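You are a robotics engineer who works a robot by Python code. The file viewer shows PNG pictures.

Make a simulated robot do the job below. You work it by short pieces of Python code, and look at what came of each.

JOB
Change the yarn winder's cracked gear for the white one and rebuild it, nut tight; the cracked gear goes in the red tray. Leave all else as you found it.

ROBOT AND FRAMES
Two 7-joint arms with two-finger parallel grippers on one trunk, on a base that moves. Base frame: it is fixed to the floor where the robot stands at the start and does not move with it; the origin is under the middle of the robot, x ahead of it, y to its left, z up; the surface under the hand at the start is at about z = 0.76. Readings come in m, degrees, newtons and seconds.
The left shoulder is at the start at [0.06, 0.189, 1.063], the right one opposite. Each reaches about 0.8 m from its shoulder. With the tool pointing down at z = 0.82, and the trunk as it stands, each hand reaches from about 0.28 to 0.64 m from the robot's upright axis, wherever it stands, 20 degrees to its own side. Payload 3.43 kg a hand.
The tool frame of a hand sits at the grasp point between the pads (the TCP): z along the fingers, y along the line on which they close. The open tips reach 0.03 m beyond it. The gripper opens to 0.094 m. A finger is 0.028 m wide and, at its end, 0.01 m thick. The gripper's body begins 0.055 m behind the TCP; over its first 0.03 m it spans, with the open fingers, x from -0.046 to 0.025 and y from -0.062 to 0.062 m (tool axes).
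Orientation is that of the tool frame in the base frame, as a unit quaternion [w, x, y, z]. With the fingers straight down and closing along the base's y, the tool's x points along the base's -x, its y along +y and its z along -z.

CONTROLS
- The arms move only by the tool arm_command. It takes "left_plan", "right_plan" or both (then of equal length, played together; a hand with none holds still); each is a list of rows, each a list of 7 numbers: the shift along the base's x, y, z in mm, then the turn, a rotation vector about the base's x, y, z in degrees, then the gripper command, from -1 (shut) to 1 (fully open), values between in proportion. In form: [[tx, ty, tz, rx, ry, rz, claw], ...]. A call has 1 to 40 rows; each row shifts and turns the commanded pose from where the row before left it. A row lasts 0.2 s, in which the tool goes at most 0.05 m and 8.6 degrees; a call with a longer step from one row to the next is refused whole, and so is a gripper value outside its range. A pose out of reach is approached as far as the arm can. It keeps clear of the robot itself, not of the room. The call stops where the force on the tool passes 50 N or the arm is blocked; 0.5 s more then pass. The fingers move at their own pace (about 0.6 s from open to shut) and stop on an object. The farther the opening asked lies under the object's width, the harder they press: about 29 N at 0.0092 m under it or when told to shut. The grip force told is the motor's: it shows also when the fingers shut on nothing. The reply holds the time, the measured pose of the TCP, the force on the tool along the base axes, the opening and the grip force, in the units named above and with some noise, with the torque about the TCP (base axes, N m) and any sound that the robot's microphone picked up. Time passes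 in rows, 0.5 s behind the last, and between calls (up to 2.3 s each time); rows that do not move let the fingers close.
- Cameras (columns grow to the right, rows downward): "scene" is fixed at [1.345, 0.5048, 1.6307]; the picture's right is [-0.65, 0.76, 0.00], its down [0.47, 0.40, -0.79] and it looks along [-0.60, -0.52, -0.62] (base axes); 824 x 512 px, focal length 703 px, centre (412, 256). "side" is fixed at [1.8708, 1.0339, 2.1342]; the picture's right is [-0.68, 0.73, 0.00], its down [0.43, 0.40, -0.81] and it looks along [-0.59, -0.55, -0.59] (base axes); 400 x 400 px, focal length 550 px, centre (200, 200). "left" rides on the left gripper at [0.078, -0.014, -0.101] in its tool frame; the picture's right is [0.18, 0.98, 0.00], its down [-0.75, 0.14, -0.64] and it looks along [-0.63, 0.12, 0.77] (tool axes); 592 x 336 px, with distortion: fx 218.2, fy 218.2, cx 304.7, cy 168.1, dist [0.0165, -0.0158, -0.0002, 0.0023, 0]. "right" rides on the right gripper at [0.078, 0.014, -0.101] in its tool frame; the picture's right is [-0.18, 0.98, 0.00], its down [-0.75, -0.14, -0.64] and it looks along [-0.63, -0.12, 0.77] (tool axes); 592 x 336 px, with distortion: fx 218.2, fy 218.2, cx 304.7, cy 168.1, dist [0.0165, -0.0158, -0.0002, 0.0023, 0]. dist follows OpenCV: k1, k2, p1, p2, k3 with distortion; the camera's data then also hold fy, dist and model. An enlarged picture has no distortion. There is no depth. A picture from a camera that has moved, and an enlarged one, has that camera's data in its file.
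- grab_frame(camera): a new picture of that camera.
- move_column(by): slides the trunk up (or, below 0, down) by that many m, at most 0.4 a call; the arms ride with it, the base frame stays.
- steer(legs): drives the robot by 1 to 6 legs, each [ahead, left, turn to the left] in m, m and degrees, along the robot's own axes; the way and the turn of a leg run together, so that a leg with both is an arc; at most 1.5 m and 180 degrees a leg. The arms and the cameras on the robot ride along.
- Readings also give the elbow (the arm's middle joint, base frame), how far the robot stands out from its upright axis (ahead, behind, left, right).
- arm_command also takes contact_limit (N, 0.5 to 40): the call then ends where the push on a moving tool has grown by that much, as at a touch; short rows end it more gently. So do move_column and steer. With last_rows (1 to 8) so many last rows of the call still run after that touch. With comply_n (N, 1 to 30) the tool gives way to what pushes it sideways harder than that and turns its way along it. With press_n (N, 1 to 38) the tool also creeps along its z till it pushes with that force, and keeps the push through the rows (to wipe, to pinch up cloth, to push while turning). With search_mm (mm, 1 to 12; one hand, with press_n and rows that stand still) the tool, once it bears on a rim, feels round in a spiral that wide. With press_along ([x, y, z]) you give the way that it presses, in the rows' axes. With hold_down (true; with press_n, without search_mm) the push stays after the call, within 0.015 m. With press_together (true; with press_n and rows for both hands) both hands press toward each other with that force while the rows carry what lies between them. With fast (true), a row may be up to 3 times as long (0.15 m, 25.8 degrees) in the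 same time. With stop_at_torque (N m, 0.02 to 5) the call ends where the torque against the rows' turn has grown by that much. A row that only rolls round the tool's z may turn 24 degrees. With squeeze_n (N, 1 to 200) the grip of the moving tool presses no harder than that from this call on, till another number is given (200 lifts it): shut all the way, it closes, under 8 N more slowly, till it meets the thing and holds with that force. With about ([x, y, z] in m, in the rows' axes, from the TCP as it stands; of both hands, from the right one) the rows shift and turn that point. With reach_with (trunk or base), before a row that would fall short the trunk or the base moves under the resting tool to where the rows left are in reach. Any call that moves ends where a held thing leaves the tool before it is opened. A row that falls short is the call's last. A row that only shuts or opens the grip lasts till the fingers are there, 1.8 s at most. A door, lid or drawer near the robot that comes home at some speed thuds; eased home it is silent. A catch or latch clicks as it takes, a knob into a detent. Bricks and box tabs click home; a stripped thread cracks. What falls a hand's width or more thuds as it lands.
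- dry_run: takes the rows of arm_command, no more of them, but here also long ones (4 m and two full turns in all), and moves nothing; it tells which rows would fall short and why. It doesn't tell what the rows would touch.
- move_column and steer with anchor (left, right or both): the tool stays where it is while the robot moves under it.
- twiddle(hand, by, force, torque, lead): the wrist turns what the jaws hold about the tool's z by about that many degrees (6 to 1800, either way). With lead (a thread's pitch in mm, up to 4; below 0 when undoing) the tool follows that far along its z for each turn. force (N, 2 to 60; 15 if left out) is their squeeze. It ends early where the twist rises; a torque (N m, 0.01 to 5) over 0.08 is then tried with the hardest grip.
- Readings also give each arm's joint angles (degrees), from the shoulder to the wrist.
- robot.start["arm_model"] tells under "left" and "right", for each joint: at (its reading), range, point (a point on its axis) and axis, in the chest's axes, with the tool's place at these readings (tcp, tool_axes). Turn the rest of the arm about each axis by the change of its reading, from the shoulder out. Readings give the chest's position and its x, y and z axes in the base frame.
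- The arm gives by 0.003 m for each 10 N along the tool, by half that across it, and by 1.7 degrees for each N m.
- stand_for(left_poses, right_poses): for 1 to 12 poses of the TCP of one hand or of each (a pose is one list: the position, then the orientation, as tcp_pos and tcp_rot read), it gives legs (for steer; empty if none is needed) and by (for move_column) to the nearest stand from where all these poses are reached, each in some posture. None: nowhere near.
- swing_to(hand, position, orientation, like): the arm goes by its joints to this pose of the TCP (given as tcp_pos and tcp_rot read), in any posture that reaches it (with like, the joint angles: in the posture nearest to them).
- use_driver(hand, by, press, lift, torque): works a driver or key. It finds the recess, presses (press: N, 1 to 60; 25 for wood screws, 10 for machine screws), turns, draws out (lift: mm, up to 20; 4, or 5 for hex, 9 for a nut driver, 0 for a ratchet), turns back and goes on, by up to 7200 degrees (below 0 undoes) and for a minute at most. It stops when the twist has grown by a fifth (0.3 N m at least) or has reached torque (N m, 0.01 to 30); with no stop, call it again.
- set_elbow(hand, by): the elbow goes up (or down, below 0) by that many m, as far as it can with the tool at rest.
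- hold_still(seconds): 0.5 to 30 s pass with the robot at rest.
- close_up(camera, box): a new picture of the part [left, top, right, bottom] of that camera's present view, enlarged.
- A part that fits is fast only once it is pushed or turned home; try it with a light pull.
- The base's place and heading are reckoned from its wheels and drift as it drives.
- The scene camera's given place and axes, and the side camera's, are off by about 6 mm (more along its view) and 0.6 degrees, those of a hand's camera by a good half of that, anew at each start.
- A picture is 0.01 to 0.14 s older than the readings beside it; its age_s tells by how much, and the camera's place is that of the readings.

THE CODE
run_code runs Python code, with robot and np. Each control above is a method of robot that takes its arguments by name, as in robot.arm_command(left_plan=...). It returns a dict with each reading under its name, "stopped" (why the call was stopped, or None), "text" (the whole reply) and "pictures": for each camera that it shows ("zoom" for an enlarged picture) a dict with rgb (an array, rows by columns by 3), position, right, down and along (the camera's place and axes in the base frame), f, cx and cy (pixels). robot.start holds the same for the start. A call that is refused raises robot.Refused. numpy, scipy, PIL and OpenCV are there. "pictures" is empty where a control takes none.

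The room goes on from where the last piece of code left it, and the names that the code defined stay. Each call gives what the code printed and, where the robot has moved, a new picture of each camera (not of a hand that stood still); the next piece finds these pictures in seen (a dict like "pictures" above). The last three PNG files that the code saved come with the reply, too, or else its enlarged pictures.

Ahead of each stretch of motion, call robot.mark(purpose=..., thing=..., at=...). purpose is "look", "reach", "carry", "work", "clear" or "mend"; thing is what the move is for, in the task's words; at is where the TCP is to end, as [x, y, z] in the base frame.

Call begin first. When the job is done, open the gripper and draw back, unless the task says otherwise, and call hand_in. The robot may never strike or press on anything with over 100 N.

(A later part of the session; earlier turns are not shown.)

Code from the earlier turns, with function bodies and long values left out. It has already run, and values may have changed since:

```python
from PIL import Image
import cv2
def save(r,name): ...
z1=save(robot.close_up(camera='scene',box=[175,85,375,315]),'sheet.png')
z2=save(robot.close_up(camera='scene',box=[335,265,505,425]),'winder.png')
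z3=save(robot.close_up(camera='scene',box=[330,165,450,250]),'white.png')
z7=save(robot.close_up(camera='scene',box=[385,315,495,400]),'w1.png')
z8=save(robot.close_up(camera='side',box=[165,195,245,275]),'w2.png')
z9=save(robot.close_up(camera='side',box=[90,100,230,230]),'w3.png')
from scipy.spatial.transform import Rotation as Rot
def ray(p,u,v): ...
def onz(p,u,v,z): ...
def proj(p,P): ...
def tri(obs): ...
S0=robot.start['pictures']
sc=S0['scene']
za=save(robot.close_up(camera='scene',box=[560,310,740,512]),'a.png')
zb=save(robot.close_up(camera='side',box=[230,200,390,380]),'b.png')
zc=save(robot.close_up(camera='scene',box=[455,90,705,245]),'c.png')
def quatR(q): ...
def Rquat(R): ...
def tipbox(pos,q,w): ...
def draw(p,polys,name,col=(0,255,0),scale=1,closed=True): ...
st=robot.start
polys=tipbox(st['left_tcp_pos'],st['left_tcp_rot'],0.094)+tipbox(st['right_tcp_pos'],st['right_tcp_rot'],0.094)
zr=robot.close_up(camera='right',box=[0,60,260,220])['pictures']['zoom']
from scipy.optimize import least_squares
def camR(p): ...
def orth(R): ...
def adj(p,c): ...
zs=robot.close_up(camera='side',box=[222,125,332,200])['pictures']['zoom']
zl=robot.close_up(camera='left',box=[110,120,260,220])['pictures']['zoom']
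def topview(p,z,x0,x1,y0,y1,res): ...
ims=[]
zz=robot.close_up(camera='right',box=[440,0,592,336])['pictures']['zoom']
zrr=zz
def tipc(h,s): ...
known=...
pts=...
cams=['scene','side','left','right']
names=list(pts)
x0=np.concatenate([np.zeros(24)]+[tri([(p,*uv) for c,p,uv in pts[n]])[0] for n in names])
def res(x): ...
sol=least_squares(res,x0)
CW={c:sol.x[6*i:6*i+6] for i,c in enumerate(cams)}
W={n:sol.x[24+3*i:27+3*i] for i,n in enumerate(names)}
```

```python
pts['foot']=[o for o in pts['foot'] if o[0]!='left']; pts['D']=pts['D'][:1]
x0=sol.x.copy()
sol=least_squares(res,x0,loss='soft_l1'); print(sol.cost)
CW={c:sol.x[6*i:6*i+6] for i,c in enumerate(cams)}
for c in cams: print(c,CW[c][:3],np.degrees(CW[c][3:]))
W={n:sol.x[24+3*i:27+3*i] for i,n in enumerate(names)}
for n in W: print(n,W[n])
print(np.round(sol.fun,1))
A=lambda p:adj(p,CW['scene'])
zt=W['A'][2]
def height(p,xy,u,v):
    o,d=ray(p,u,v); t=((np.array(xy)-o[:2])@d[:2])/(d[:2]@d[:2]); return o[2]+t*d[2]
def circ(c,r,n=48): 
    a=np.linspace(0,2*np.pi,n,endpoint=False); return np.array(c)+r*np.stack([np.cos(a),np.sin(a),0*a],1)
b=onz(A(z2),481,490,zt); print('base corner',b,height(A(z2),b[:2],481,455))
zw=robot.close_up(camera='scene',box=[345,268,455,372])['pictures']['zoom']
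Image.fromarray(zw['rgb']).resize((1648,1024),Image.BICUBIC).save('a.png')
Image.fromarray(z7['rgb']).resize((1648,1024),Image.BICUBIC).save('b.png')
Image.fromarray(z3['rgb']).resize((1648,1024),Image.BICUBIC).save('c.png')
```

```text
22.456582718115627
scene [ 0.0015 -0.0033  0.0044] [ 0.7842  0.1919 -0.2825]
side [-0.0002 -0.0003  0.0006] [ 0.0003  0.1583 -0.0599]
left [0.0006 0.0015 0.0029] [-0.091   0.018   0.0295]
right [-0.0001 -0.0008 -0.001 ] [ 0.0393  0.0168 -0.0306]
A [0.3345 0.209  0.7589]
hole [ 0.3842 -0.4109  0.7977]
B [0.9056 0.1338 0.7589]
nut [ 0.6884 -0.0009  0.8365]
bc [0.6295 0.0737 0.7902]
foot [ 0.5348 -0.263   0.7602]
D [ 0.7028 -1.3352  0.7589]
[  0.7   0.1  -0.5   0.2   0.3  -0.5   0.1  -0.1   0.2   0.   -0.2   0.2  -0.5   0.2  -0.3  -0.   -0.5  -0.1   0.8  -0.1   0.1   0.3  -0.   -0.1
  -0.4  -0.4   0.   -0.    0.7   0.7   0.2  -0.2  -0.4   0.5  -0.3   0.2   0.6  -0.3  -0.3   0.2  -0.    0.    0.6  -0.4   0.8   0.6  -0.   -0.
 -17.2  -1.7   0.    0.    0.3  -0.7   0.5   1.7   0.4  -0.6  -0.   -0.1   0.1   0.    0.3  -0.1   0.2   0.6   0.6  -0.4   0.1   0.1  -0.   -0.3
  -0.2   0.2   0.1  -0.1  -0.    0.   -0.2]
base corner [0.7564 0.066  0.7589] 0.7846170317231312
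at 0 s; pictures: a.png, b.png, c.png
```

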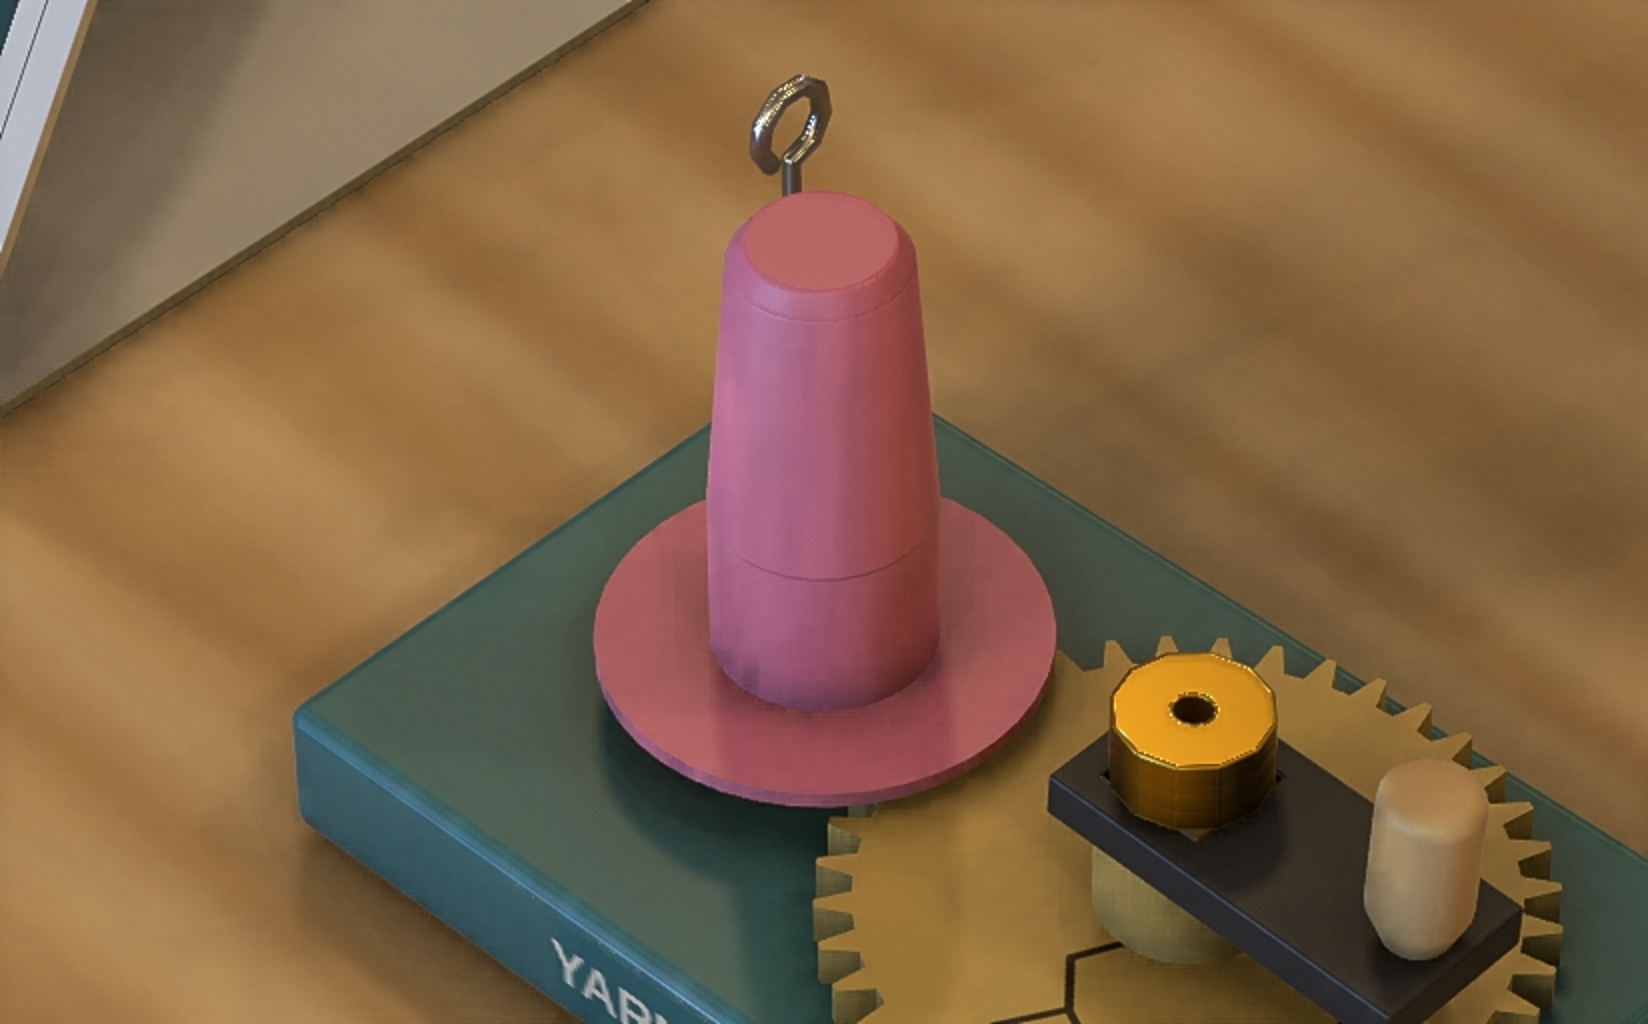

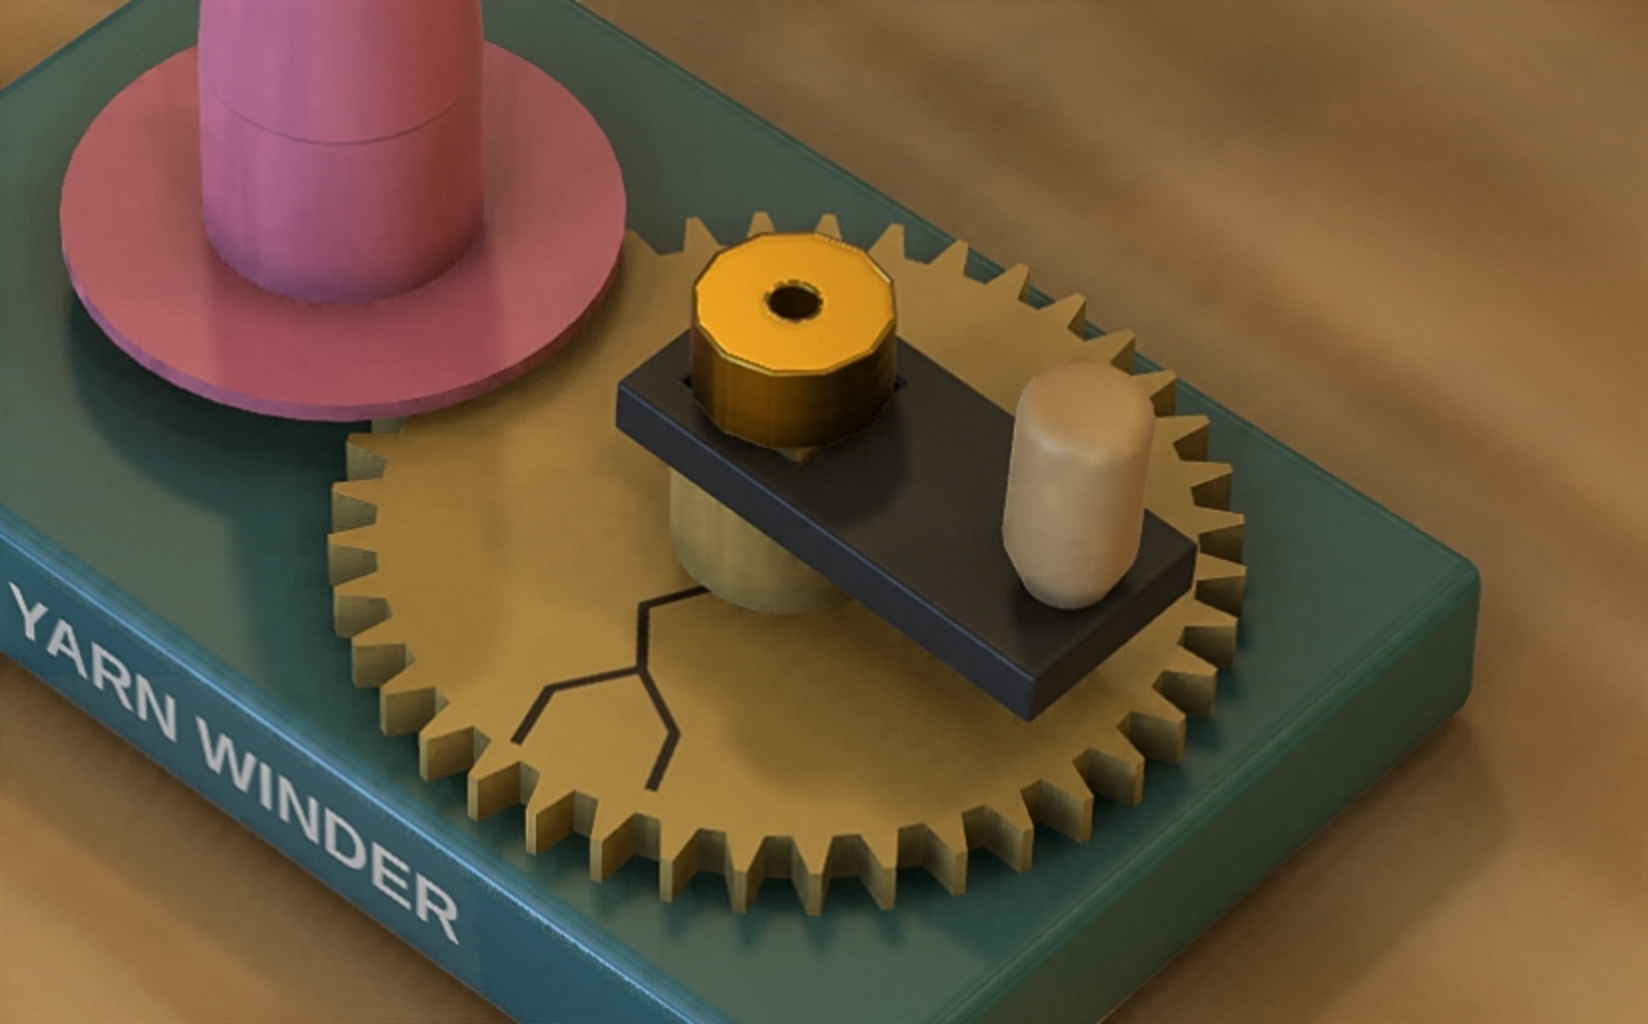

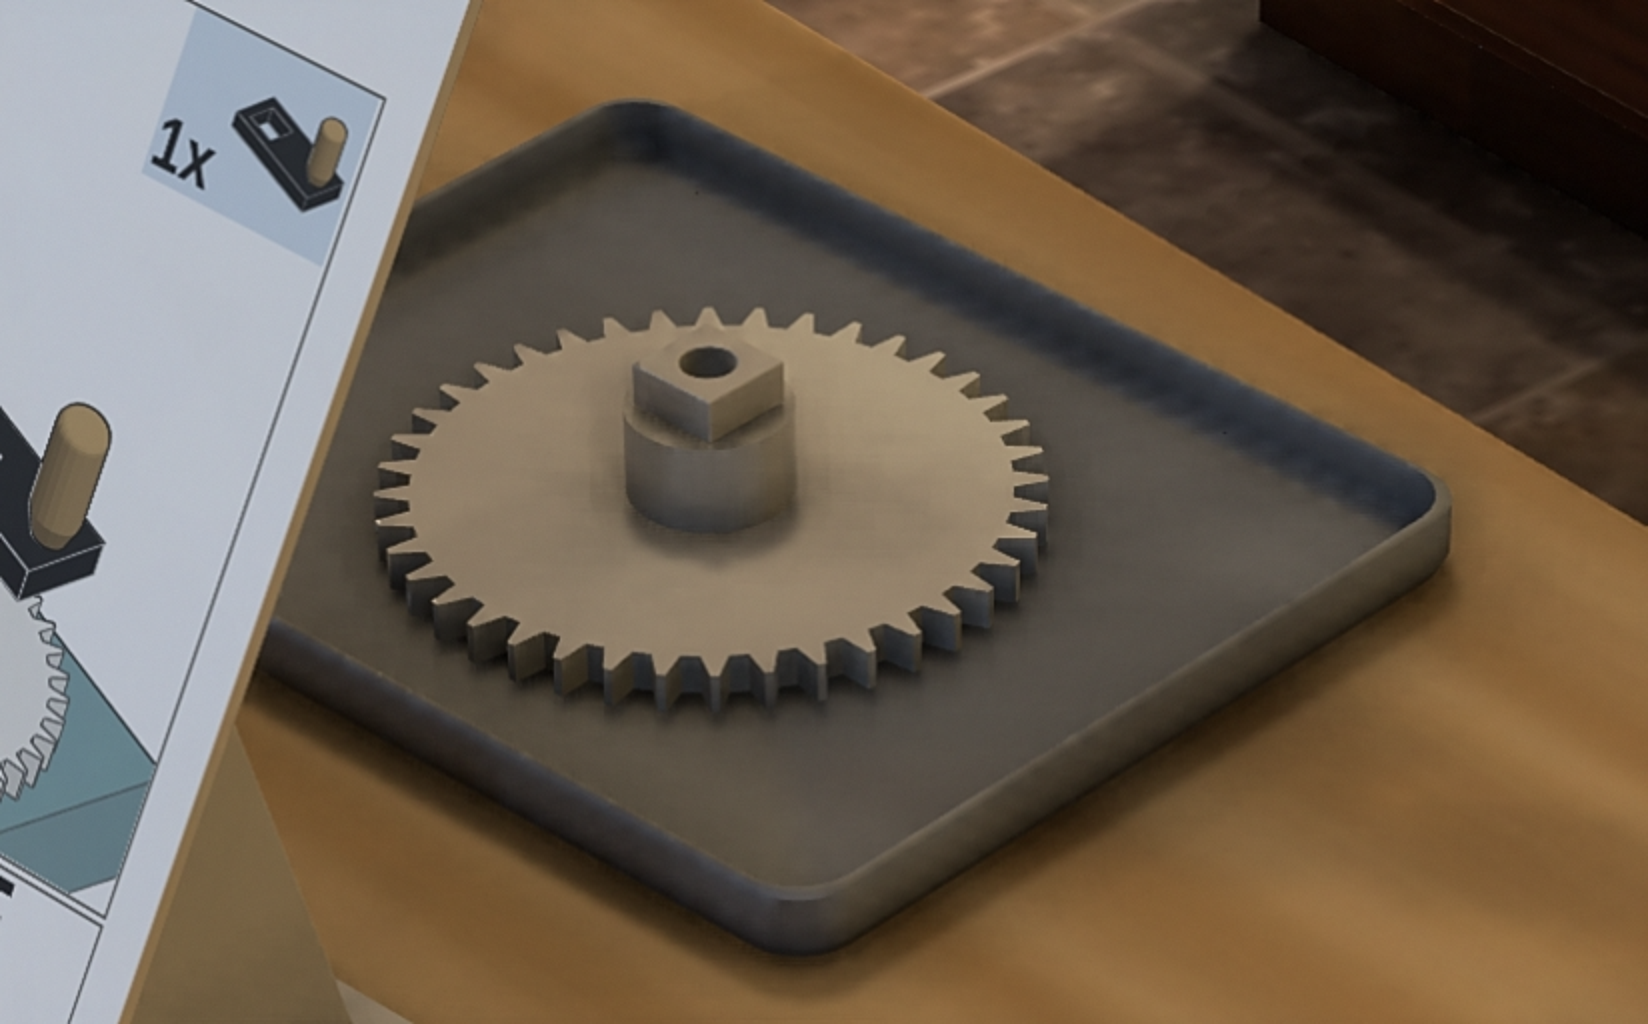

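```python
def fitc(P):
    P=np.array(P); M=np.c_[2*P[:,0],2*P[:,1],np.ones(len(P))]; s=np.linalg.lstsq(M,(P[:,:2]**2).sum(1),rcond=None)[0]
    r=np.sqrt(s[2]+s[0]**2+s[1]**2); return s[:2],r,np.std(np.linalg.norm(P[:,:2]-s[:2],axis=1))
h2=lambda q:(q[0]/2-0.25,q[1]/2-0.25)
a7=A(z7);aw=A(zw);a3=A(z3)
tips=[(332,487),(329,538),(337,598),(353,649),(383,697),(424,740),(473,778),(531,810),(597,840),(665,858),(741,870),(815,873),(890,866),(960,851),(1027,826),(1088,797),(1140,760),(1184,718),(1217,672),(1238,623),(1246,570),(1244,517),(1232,465),(1208,417),(1175,373),(1133,332),(1082,295),(1025,265),(964,240),(898,224),(829,214),(762,212),(692,217)]
zg=0.793
P=np.array([onz(a7,*h2(q),zg) for q in tips]); G,rg,e=fitc(P); print('gear',G,rg,e)
ang=np.degrees(np.arctan2(P[:,1]-G[1],P[:,0]-G[0])); print(np.round(np.diff(np.unwrap(ang,period=360)),1), np.round(ang%9,1))
t=onz(a7,*h2((815,873)),zg); print('gear bottom',height(a7,t[:2],*h2((814,914))))
zn=height(a7,G,*h2((794,301))); print('nut top',zn, onz(a7,*h2((794,301)),zn))
print('nut dia',np.linalg.norm(onz(a7,*h2((692,303)),zn)-onz(a7,*h2((897,303)),zn)),'hole',np.linalg.norm(onz(a7,*h2((768,301)),zn)-onz(a7,*h2((820,301)),zn)))
t=onz(a7,*h2((775,376)),zn); print('nut bottom',height(a7,t[:2],*h2((774,447))))
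zc_=height(a7,G,*h2((794,383))); print('crank top',zc_)
cr=[onz(a7,*h2(q),zc_) for q in [(617,384),(1033,680),(1197,546),(681,382),(801,465),(908,383)]]; print(np.array(cr)-np.r_[G,0])
print('crank bottom',height(a7,cr[1][:2],*h2((1029,721))))
k=onz(a7,*h2((1074,567)),zc_); print('knob',k-np.r_[G,0],height(a7,k[:2],*h2((1086,405))), np.linalg.norm(onz(a7,*h2((1005,520)),zc_+.01)-onz(a7,*h2((1143,520)),zc_+.01)))
print('hub dia',np.linalg.norm(onz(a7,*h2((671,523)),zg)-onz(a7,*h2((785,523)),zg))*2)
for zf in (0.800,0.803,0.806):
    P=[onz(aw,*h2(q),zf) for q in [(594,640),(612,570),(700,501),(945,497),(1030,556),(1057,635),(1030,712),(940,775),(825,794),(700,770),(620,708)]]
    Sx,rs,e=fitc(P); print('flange',zf,Sx,rs,e,np.linalg.norm(Sx-G),'top',height(aw,Sx,*h2((821,241))))
print('base top',[onz(A(z2),*q,0.785) for q in [(176,241),(481,455),(650,311)]])
wt=[(376,496),(376,522),(378,467),(392,438),(412,411),(441,386),(476,365),(516,346),(560,330),(607,318),(657,311),(709,307),(760,308),(811,313),(858,323),(902,337),(943,353),(978,374),(1006,396),(1029,422),(1043,450),(1049,478),(1047,507),(1037,537),(1019,565),(993,592),(960,617),(920,637),(873,655),(823,666),(771,673),(716,676),(661,675),(608,668),(558,657),(511,643),(470,624),(434,603),(407,579),(387,551)]
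for z in (0.770,0.772):
    P=np.array([onz(a3,*h2(q),z) for q in wt]); Wg,r,e=fitc(P); zh=height(a3,Wg,*h2((708,362))); print('white',z,Wg,r,e,zh)
    sq=np.array([onz(a3,*h2(q),zh) for q in [(634,366),(710,403),(783,362)]]); print(sq-np.r_[Wg,0], np.degrees(np.arctan2(sq[:,1]-Wg[1],sq[:,0]-Wg[0])))
    print('shoulder',height(a3,sq[1][:2],*h2((711,441))),'hub d',np.linalg.norm(onz(a3,*h2((626,484)),z)-onz(a3,*h2((796,484)),z)),'hole',np.linalg.norm(onz(a3,*h2((679,362)),zh)-onz(a3,*h2((737,362)),zh)))
    print('tooth phase',np.round(np.degrees(np.arctan2(P[:,1]-Wg[1],P[:,0]-Wg[0]))%9,1))
```

```text
gear [ 0.6876 -0.001 ] 0.06292690246726552 0.00026474159651312967
[ 8.9 10.4  8.8  8.8  8.6  8.5  8.7  9.2  8.6  9.3  8.9  9.1  8.9  9.2  9.   9.   9.   8.9  8.8  9.1  9.1  9.1  8.8  8.7  8.9  9.1  9.   9.   9.
  9.1  8.8  9.2] [7.1 7.  8.4 8.2 7.9 7.6 7.1 6.8 7.  6.6 6.9 6.7 6.8 6.7 6.9 7.  7.  7.  6.9 6.7 6.9 7.  7.1 6.9 6.6 6.5 6.6 6.6 6.5 6.5 6.6 6.4 6.6]
gear bottom 0.7851011166250441
nut top 0.8359000931963686 [ 0.6876 -0.0011  0.8359]
nut dia 0.027484719994394627 hole 0.006973600694649663
nut bottom 0.8227108800331775
crank top 0.8206227589256627
[[ 0.0157 -0.0176  0.8206]
 [ 0.0216  0.0582  0.8206]
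 [-0.0117  0.0597  0.8206]
 [ 0.0097 -0.0114  0.8206]
 [ 0.0112  0.0108  0.8206]
 [-0.0104  0.0119  0.8206]]
crank bottom 0.8129227411172806
knob [0.0021 0.0498 0.8206] 0.8504616907900476 0.0181069687174359
hub dia 0.031289479558288744
flange 0.8 [ 0.6851 -0.0842] 0.04028748363404398 0.00019549323814280277 0.08316601648405336 top 0.8883539164414929
flange 0.803 [ 0.6875 -0.0821] 0.04014197527401516 0.00019478716524089196 0.08101088338421424 top 0.891034804093829
flange 0.806 [ 0.6898 -0.0799] 0.03999646691398745 0.00019408109233899328 0.07892464974296962 top 0.8937156917461647
base top [array([ 0.7497, -0.1506,  0.785 ]), array([0.7572, 0.0656, 0.785 ]), array([0.6245, 0.0711, 0.785 ])]
white 0.77 [ 0.3839 -0.41  ] 0.06261172683823431 0.000283908781127541 0.7971879724181465
[[ 0.0102 -0.0095  0.7972]
 [ 0.0102  0.0095  0.7972]
 [-0.0089  0.0101  0.7972]] [-42.9153  42.9713 131.3335]
shoulder 0.7889763910904535 hub d 0.0315263790241027 hole 0.010638931960185578
tooth phase [8.4 7.4 8.4 8.1 8.  7.8 8.  7.8 7.7 7.7 7.7 7.6 7.7 7.6 7.7 7.7 7.9 7.7 8.2 8.  7.8 8.  8.  7.6 7.5 7.3 7.1 7.3 7.  7.2 7.5 7.4 7.3 7.2 7.2 7.2 7.1
 7.3 7.7 7.5]
white 0.772 [ 0.3861 -0.4079] 0.062466223414198774 0.0002832490053657915 0.799124790275132
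[[ 0.0102 -0.0095  0.7991]
 [ 0.0102  0.0095  0.7991]
 [-0.0088  0.01    0.7991]] [-42.9153  42.9713 131.3335]
shoulder 0.790932291845488 hub d 0.0314531148557564 hole 0.010614208140759368
tooth phase [8.4 7.4 8.4 8.1 8.  7.8 8.  7.8 7.7 7.7 7.7 7.6 7.7 7.6 7.7 7.7 7.9 7.7 8.2 8.  7.8 8.  8.  7.6 7.5 7.3 7.1 7.3 7.  7.2 7.5 7.4 7.3 7.2 7.2 7.2 7.1
 7.3 7.7 7.5]
at 0 s; pictures: none, as the robot has not moved
```

```python
AM=robot.start['arm_model']
def fk(h,q):
    m=AM[h]; R=np.eye(3); t=np.zeros(3); ptsj=[]
    for i in range(7):
        a=np.array(m['axis'][i]); a=a/np.linalg.norm(a); p=np.array(m['point'][i])
        ptsj.append(R@p+t)
        Ri=Rot.from_rotvec(a*np.radians(q[i]-m['at'][i])).as_matrix()
        t=t+R@(p-Ri@p); R=R@Ri
    return R@np.array(m['tcp'])+t, R@np.array(m['tool_axes']).T, np.array(ptsj)
m=AM['left']; sh=np.array(m['point'][1])
best={}
q2,q3,q4=np.meshgrid(np.arange(-18,155,1.),np.arange(-26,95,1.),np.arange(2,147,1.),indexing='ij')
def pl(i): 
    d=np.array(m['point'][i])-sh; return complex(d[2],np.hypot(d[0],d[1]))
v1=pl(2);v2=pl(3)-pl(2);v3=pl(5)-pl(3)
e=lambda a:np.exp(1j*np.radians(a))
d2=q2-m['at'][1];d3=q3-m['at'][2];d4=q4-m['at'][3]
w=v1*e(d2)+v2*e(d2+d3)+v3*e(d2+d3+d4)
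q6=180-q2-q3-q4
ok=(q6<=53)&(q6>-113)
zz_=w.real[ok]-0.205; rr=w.imag[ok]
for z in np.arange(-0.44,-0.02,0.03):
    s=np.abs(zz_-z)<0.002
    print('tcp z - chest z %.2f  r %.3f .. %.3f'%(z,rr[s].min(),rr[s].max()))
# yarn guide and base front
print('guide',tri([(aw,*h2((791,122))),(adj(z8,CW['side']),151,73)]))
gp=onz(adj(zl,CW['left']),128,150,0.785); print('guide foot',gp, height(aw,gp[:2],*h2((802,74))), onz(aw,*h2((802,74)),0.91))
print('wheel',onz(adj(zb,CW['side']),188,297,0.0),onz(adj(zb,CW['side']),263,222,0.0),onz(A(za),300,487,0.0),'leg',onz(adj(zb,CW['side']),143,353,0.0))
```

```text
tcp z - chest z -0.44  r -0.356 .. 0.542
tcp z - chest z -0.41  r -0.361 .. 0.550
tcp z - chest z -0.38  r -0.363 .. 0.556
tcp z - chest z -0.35  r -0.362 .. 0.558
tcp z - chest z -0.32  r -0.358 .. 0.558
tcp z - chest z -0.29  r -0.151 .. 0.554
tcp z - chest z -0.26  r -0.116 .. 0.548
tcp z - chest z -0.23  r -0.095 .. 0.539
tcp z - chest z -0.20  r -0.083 .. 0.526
tcp z - chest z -0.17  r 0.137 .. 0.510
tcp z - chest z -0.14  r 0.153 .. 0.489
tcp z - chest z -0.11  r 0.163 .. 0.463
tcp z - chest z -0.08  r 0.169 .. 0.426
tcp z - chest z -0.05  r 0.170 .. 0.378
guide (array([ 0.6349, -0.1376,  0.8539]), [0.0007, 0.0007])
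guide foot [ 0.6479 -0.144   0.785 ] 0.8694875341800106 [ 0.6745 -0.0983  0.91  ]
wheel [0.1846 0.1789 0.    ] [-0.1282  0.1798  0.    ] [0.1824 0.1877 0.    ] leg [0.3775 0.1954 0.    ]
at 0 s; pictures: none, as the robot has not moved
```

```python
import json
last=dict(robot.start); LOG=[]
def upd(r):
    for k,v in r.items():
        if k not in('pictures','text'): last[k]=v
    return r
def Rdown(yaw): return Rot.from_euler('z',yaw,degrees=True).as_matrix()@np.diag([-1.,1,-1])
def pose(h): return np.array(last[h+'_tcp_pos'],float),quatR(last[h+'_tcp_rot'])
def yawof(R): return np.degrees(np.arctan2(-R[1,0],-R[0,0]))
def g(w): return float(np.clip(2*w/0.094-1,-1,1))
GR={'left':1.0,'right':1.0}
def path(h,wps,R1=None,grip=None,v=0.04,acc=0.012,blend=0.03,n=None,rspan=(0,1),gspan=(0,1),p0=None,R0=None):
    a,b=pose(h); p0=a if p0 is None else np.array(p0,float); R0=b if R0 is None else R0
    P=[p0]+[np.array(w,float) for w in wps]; D=[P[0]]
    for i in range(1,len(P)-1):
        l0=np.linalg.norm(P[i]-P[i-1]);l1=np.linalg.norm(P[i+1]-P[i])
        A_=P[i]+(P[i-1]-P[i])*min(blend/max(l0,1e-9),0.5);B_=P[i]+(P[i+1]-P[i])*min(blend/max(l1,1e-9),0.5)
        D+=[(1-t)**2*A_+2*t*(1-t)*P[i]+t*t*B_ for t in np.linspace(0,1,12)]
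    D=np.array(D+[P[-1]]); s=np.r_[0,np.cumsum(np.linalg.norm(np.diff(D,axis=0),axis=1))]; L=max(s[-1],1e-9)
    rv=np.zeros(3) if R1 is None else Rot.from_matrix(R1@R0.T).as_rotvec(degrees=True)
    def prof(n):
        k=np.minimum(np.minimum(np.arange(1,n+1),np.arange(n,0,-1))*acc,v); return k
    if n is None:
        n=1
        while prof(n).sum()<L: n+=1
    while True:
        f=np.r_[0,np.cumsum(prof(n))]/prof(n).sum()
        fr=np.clip((f-rspan[0])/(rspan[1]-rspan[0]),0,1)
        if np.diff(fr).max()*np.linalg.norm(rv)<=8.0 and np.diff(f).max()*L<=0.049: break
        n+=1
    X=np.stack([np.interp(f*L,s,D[:,k]) for k in range(3)],1)
    g0=GR[h]; g1=g0 if grip is None else grip
    fg=np.clip((f-gspan[0])/(gspan[1]-gspan[0]),0,1)
    return [[*map(float,(X[i+1]-X[i])*1000),*map(float,rv*(fr[i+1]-fr[i])),float(g0+(g1-g0)*fg[i+1])] for i in range(n)]
def show(h):
    p,R=pose(h); tilt=np.degrees(R[:2,2])
    print(h,'t',last['t'],'pos',p,'yaw %.1f'%yawof(R),'tilt',np.round(tilt,2),'F',last[h+'_contact_force'],'M',last[h+'_moment'],'w',last[h+'_gripper_width'],'gf',last[h+'_grip_force'],'q',last[h+'_joint angles'],'stopped:',last['stopped'])
def run(left=None,right=None,**kw):
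    a={}
    if left is not None and right is not None:
        n=max(len(left),len(right))
        left=left+[[0]*6+[left[-1][6]]]*(n-len(left)); right=right+[[0]*6+[right[-1][6]]]*(n-len(right))
    if left is not None: a['left_plan']=left
    if right is not None: a['right_plan']=right
    r=upd(robot.arm_command(**a,**kw))
    for h,pl_ in (('left',left),('right',right)):
        if pl_ is not None: GR[h]=pl_[-1][6]; show(h)
    extra=[l for l in r['text'].split('\n') if not l.startswith(('t:','left_','right_','trunk','robot x','stands','chest'))]
    if extra: print('  >>',' | '.join(extra))
    return r
def still(h,n=1,grip=None): return [[0,0,0,0,0,0,GR[h] if grip is None else grip]]*n
WG=np.array([0.3848,-0.4092])
rows=path('right',[[*WG,0.93],[*WG,0.865]],Rdown(-1.4),g(0.064),blend=0.06)
print(len(rows),robot.dry_run(right_plan=rows)['text'])
robot.mark(purpose='reach',thing='white gear',at=[*WG,0.804])
r=run(right=rows); print(r['pictures'].keys())
def zoomat(cam,P,half,ref=None):
    p=robot.grab_frame(camera=cam)['pictures'][cam] if ref is None else ref
    u,v=proj(p,P)[0]; H,Wd=p['rgb'].shape[:2]; hw=half*Wd/H
    return robot.close_up(camera=cam,box=[int(max(0,u-hw)),int(max(0,v-half)),int(min(Wd,u+hw)),int(min(H,v+half))])['pictures']['zoom']
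wz1=zoomat('right',[*WG,0.78],75); wp1=pose('right')
Image.fromarray(wz1['rgb']).resize((1184,670),Image.BICUBIC).save('a.png')
```

```text
11 every row is in reach
right t 3.4 pos [ 0.3843 -0.4085  0.8666] yaw -1.4 tilt [-0.11  0.  ] F [-0.2, -0.5, 0.2] M [-0.03, 0.03, 0.0] w 0.064 gf 0.0 q [34.1, 28.5, 19.6, 99.8, -0.3, 32.1, -32.5] stopped: None
  >> right joints allow a turn about the tool's z of: [200.0, -140.0]
dict_keys([])
at 3 s; pictures: scene, right, side, a.png
```

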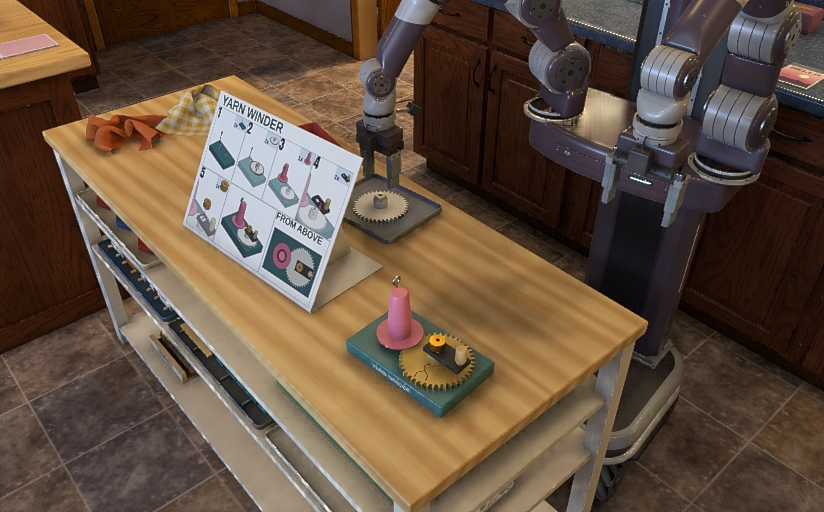

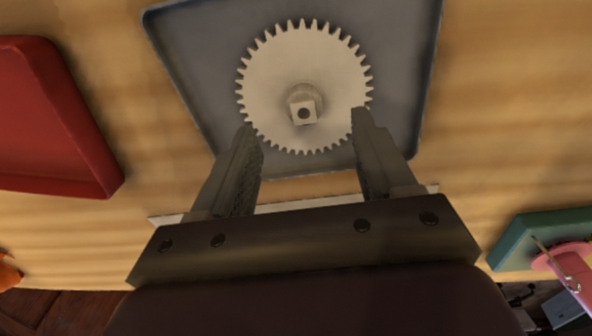

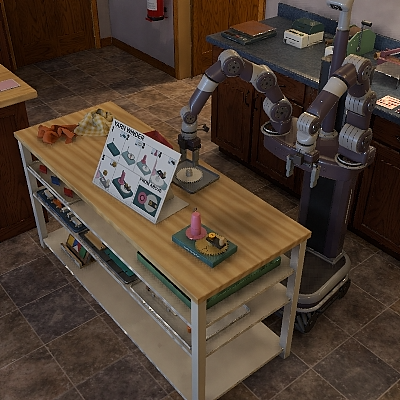

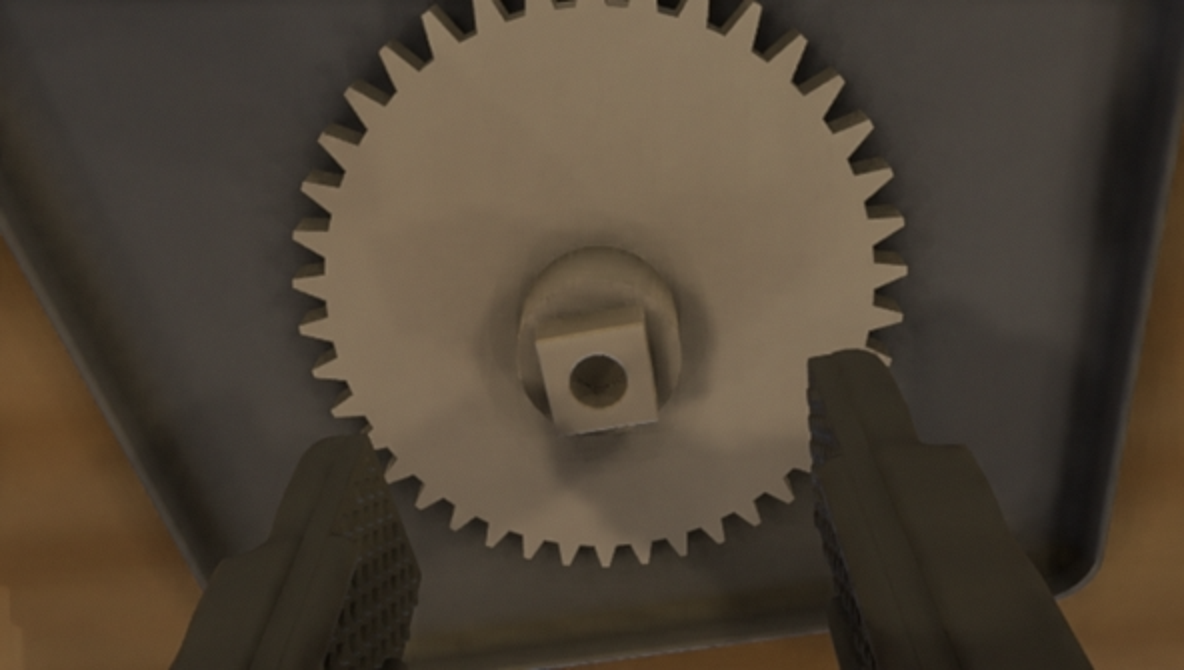

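```python
from scipy.ndimage import map_coordinates, gaussian_filter
def edgefit(views,model,x0,free,iters=(6,4,3,2,2),thr=4,sig=1.0,verbose=True,prior=None):
    """views: list of (pic, maskfn or None); model(x)->(P,T) pts and tangents"""
    x=np.array(x0,float); free=list(free)
    ims=[np.stack([gaussian_filter(p['rgb'][...,k].astype(float),sig) for k in range(3)],-1) for p,_ in views]
    for w in iters:
        P,T=model(x); obs=[]
        for (p,mk),im in zip(views,ims):
            uv=proj(p,P); t=proj(p,P+T*1e-4)-uv; t/=np.linalg.norm(t,axis=1)[:,None]+1e-12; nrm=np.c_[-t[:,1],t[:,0]]
            s=np.arange(-w-0.5,w+0.51,0.25); pts_=uv[:,None]+s[None,:,None]*nrm[:,None]
            val=np.stack([map_coordinates(im[...,k],[pts_[...,1],pts_[...,0]],order=1,mode='nearest') for k in range(3)],-1)
            gr=np.linalg.norm(val[:,4:]-val[:,:-4],axis=-1); ss=s[2:-2]
            j=gr.argmax(1); gm=gr.max(1); H,Wd=im.shape[:2]
            ok=(gm>thr)&(j>0)&(j<len(ss)-1)&(uv[:,0]>3)&(uv[:,0]<Wd-4)&(uv[:,1]>3)&(uv[:,1]<H-4)
            if mk is not None: ok&=mk(uv,P)
            obs.append((p,ok,uv+ss[j][:,None]*nrm,nrm))
        def rs(y):
            xx=x.copy(); xx[free]=y; P,_=model(xx)
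            r=np.concatenate([((proj(p,P[ok])-e)[:, :]*n_[ok]).sum(1) if False else ((proj(p,P[ok])-e[ok])*n_[ok]).sum(1) for p,ok,e,n_ in obs])
            return r if prior is None else np.r_[r,prior(xx)]
        so=least_squares(rs,x[free],loss='cauchy',f_scale=0.6,x_scale='jac'); x[free]=so.x
    if verbose: print('n',[int(o[1].sum()) for o in obs],'of',len(P),'med res %.2f'%np.median(np.abs(so.fun)))
    return x
def segs(poly,k=3,closed=True,m=0.2):
    poly=np.array(poly); a=poly if closed else poly[:-1]; b=np.roll(poly,-1,0) if closed else poly[1:]
    t=np.linspace(m,1-m,k)[None,:,None]; P=(a[:,None]*(1-t)+b[:,None]*t).reshape(-1,3); T=np.repeat((b-a)/np.linalg.norm(b-a,axis=1)[:,None],k,0)
    return P,T
def gearpoly(x):
    cx,cy,cz,ph,rt,rr_,wt_,wr,tx,ty=x
    a=np.radians(ph+9*np.arange(40)); er=np.c_[np.cos(a),np.sin(a),0*a]; et=np.c_[-np.sin(a),np.cos(a),0*a]
    V=np.stack([er*rr_-et*wr,er*rt-et*wt_,er*rt+et*wt_,er*rr_+et*wr],1).reshape(-1,3)
    return Rot.from_rotvec([tx,ty,0],degrees=True).apply(V)+[cx,cy,cz]
gearm=lambda x:segs(gearpoly(x),2,m=0.3)
tp=[(294,237),(293,284),(300,331),(314,375),(333,414),(416,507),(451,529),(487,546),(526,559),(565,566),(605,567),(645,564),(684,556),(722,543),(758,524),(792,502),(903,317),(907,270),(904,221),(892,173),(871,124),(842,76),(805,38),(301,188),(319,141),(345,95),(380,52),(423,15)]
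P=np.array([onz(wz1,*h2(q),0.771) for q in tp]); c,r_,e_=fitc(P); print(c,r_,e_,np.round(np.degrees(np.arctan2(P[:,1]-c[1],P[:,0]-c[0]))%9,1))
x=edgefit([(wz1,None)],gearm,[*c,0.771,-1.5,r_,0.0563,0.0008,0.003,0,0],[0,1,3,4,5,6,7,8,9],iters=(3,2,2)); print(x)
draw(wz1,[gearpoly(x)]+tipbox(last['right_tcp_pos'],last['right_tcp_rot'],0.064),'a.png',scale=2); xw1=x
x=edgefit([(a3,None)],gearm,[0.385,-0.409,0.771,-1.4,0.063,0.0563,0.0008,0.003,0,0],[0,1,3,4,5,6,7],iters=(3,2,2)); print(x); xw_s=x
zh=height(wz1,xw1[:2],*h2((598,381))); print(zh,onz(wz1,*h2((598,381)),zh))
sq=np.array([onz(wz1,*h2(q),zh) for q in [(536,341),(642,322),(658,421),(560,436)]]); print(sq-np.r_[xw1[:2],0],np.degrees(np.arctan2(sq[:,1]-sq[:,1].mean(),sq[:,0]-sq[:,0].mean())))
zs2=robot.close_up(camera='scene',box=[335,140,430,230])['pictures']['zoom']
draw(A(zs2),[gearpoly(xw_s)]+tipbox(last['right_tcp_pos'],last['right_tcp_rot'],0.064),'b.png',scale=2)
```

```text
[ 0.3862 -0.4088] 0.06263483513239665 0.00010777615001205874 [7.6 7.3 7.4 7.5 7.3 6.8 6.9 6.8 7.1 7.  7.1 7.3 7.3 7.4 7.5 7.3 7.6 7.5 7.5 7.3 7.5 7.8 7.3 7.8 8.  8.  7.9 7.9]
n [261] of 320 med res 0.24
[ 0.386  -0.4089  0.771  -1.6066  0.0626  0.0562  0.0008  0.0027  0.1144  0.0593]
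n [320] of 320 med res 0.26
[ 0.385  -0.4094  0.771  -1.4113  0.0625  0.056   0.0008  0.0027  0.      0.    ]
0.7976280636481825 [ 0.3859 -0.409   0.7976]
[[-0.01   -0.0095  0.7976]
 [-0.0095  0.01    0.7976]
 [ 0.0104  0.0095  0.7976]
 [ 0.0097 -0.0097  0.7976]] [-136.7796  134.2666   42.3825  -45.7153]
at 3 s; pictures: a.png, b.png
```

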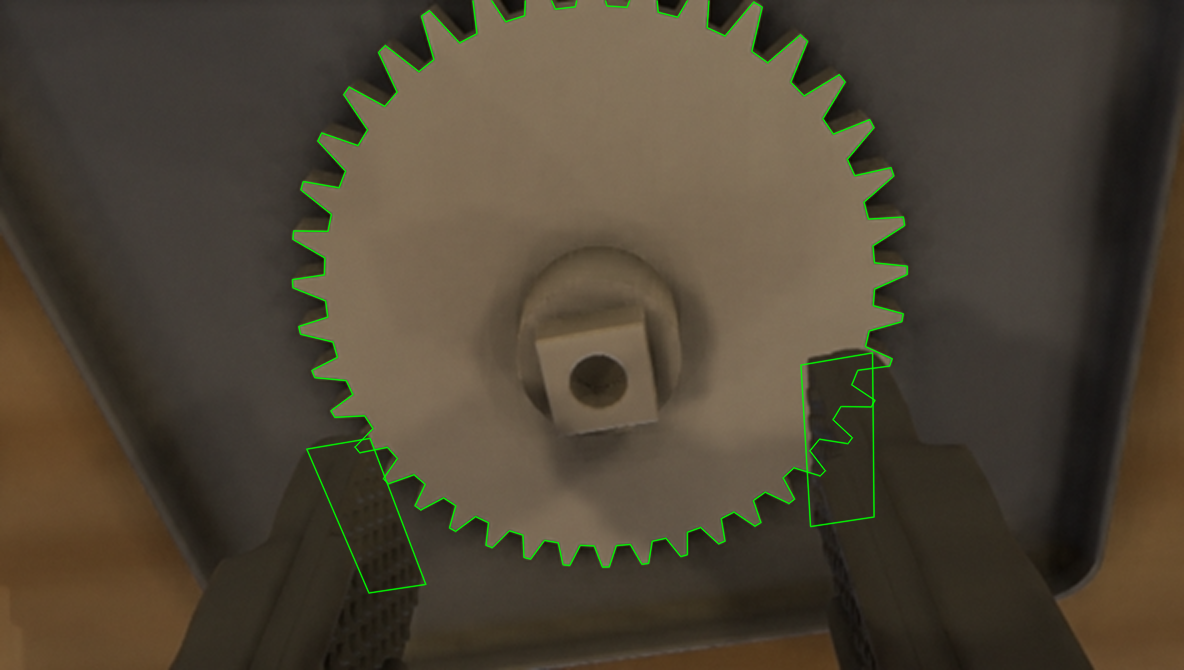

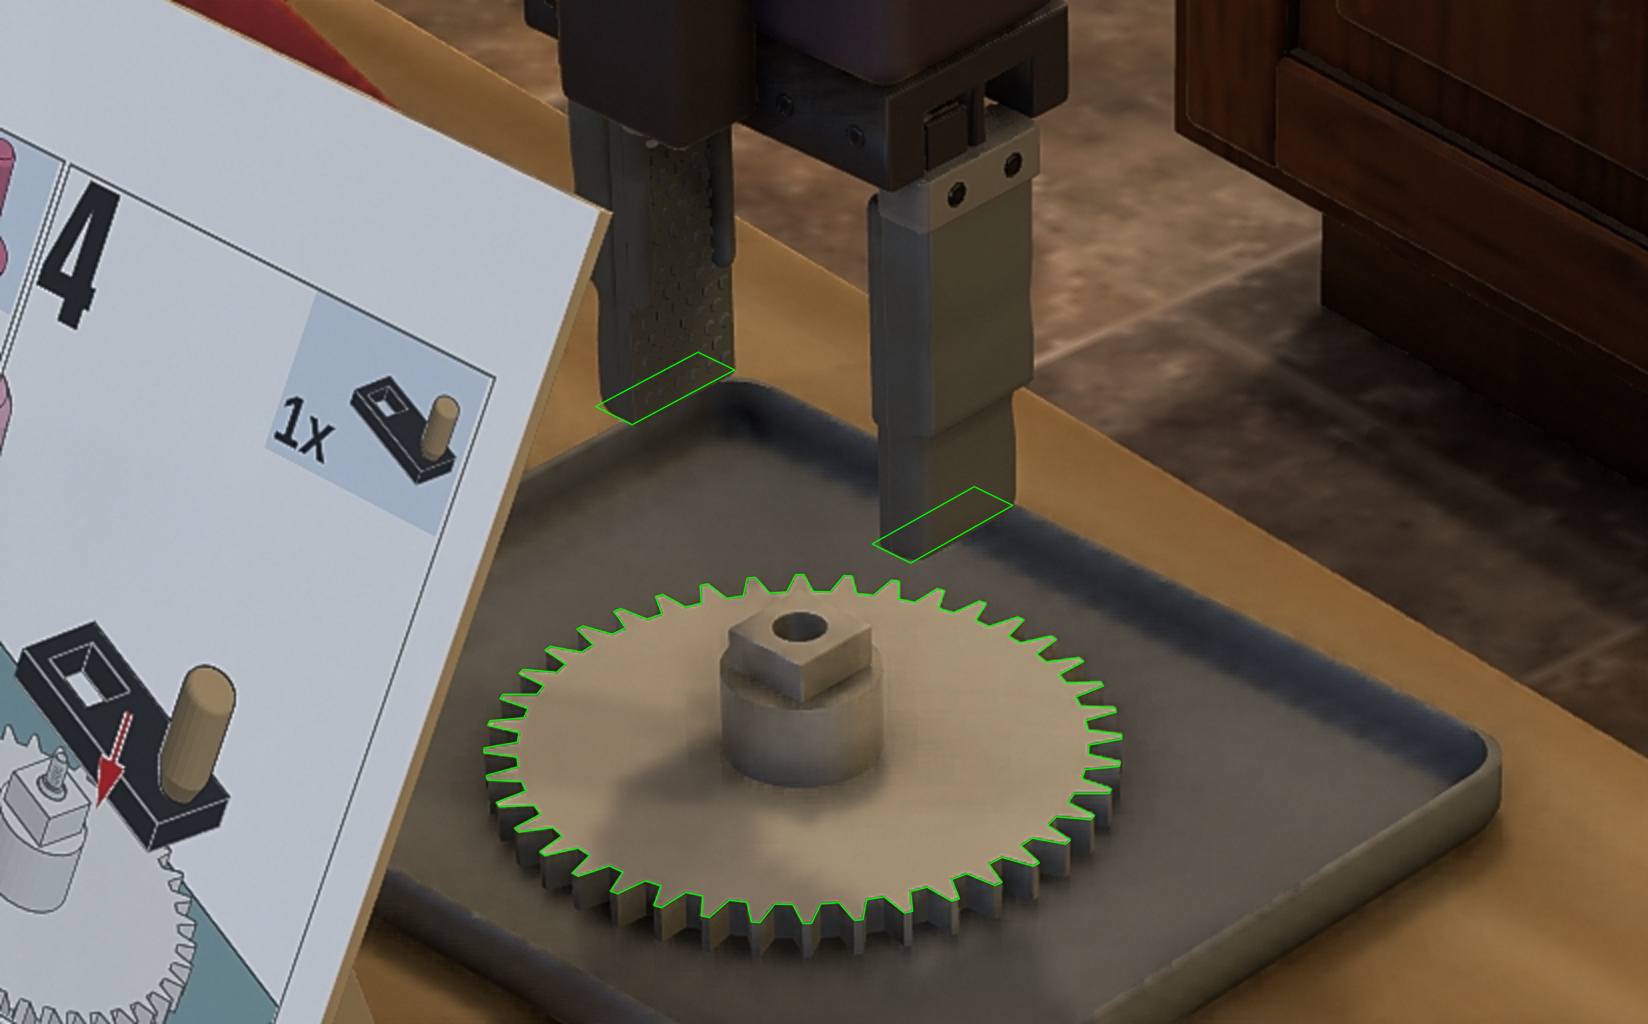

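```python
RT1=seen['right']
zrt=robot.close_up(camera='right',box=[0,20,140,210])['pictures']['zoom']; Image.fromarray(zrt['rgb']).resize((1184,670),Image.BICUBIC).save('b.png')
robot.mark(purpose='reach',thing='white gear',at=[0.3855,-0.4091,0.804])
r=run(right=path('right',[[0.3855,-0.4091,0.804]],Rdown(-1.5),g(0.05),v=0.025,acc=0.008))
wz2=zoomat('right',[*WG,0.775],110)
x=edgefit([(wz2,None)],gearm,xw1,[0,1,2,3],iters=(5,3,2,2)); print(x); xw2=x
draw(wz2,[gearpoly(x)],'a.png',scale=2)
```

```text
right t 5.1 pos [ 0.3867 -0.4095  0.8032] yaw -1.4 tilt [0.12 0.23] F [1.0, -0.7, 1.5] M [0.0, -0.01, 0.0] w 0.0497 gf 0.1 q [34.2, 36.5, 23.0, 96.0, 0.5, 24.5, -33.3] stopped: None
  >> right joints allow a turn about the tool's z of: [200.0, -140.0]
n [251] of 320 med res 0.22
[ 0.3877 -0.411   0.7715 -1.6829  0.0626  0.0562  0.0008  0.0027  0.1144  0.0593]
at 5 s; pictures: scene, right, side, b.png, a.png
```

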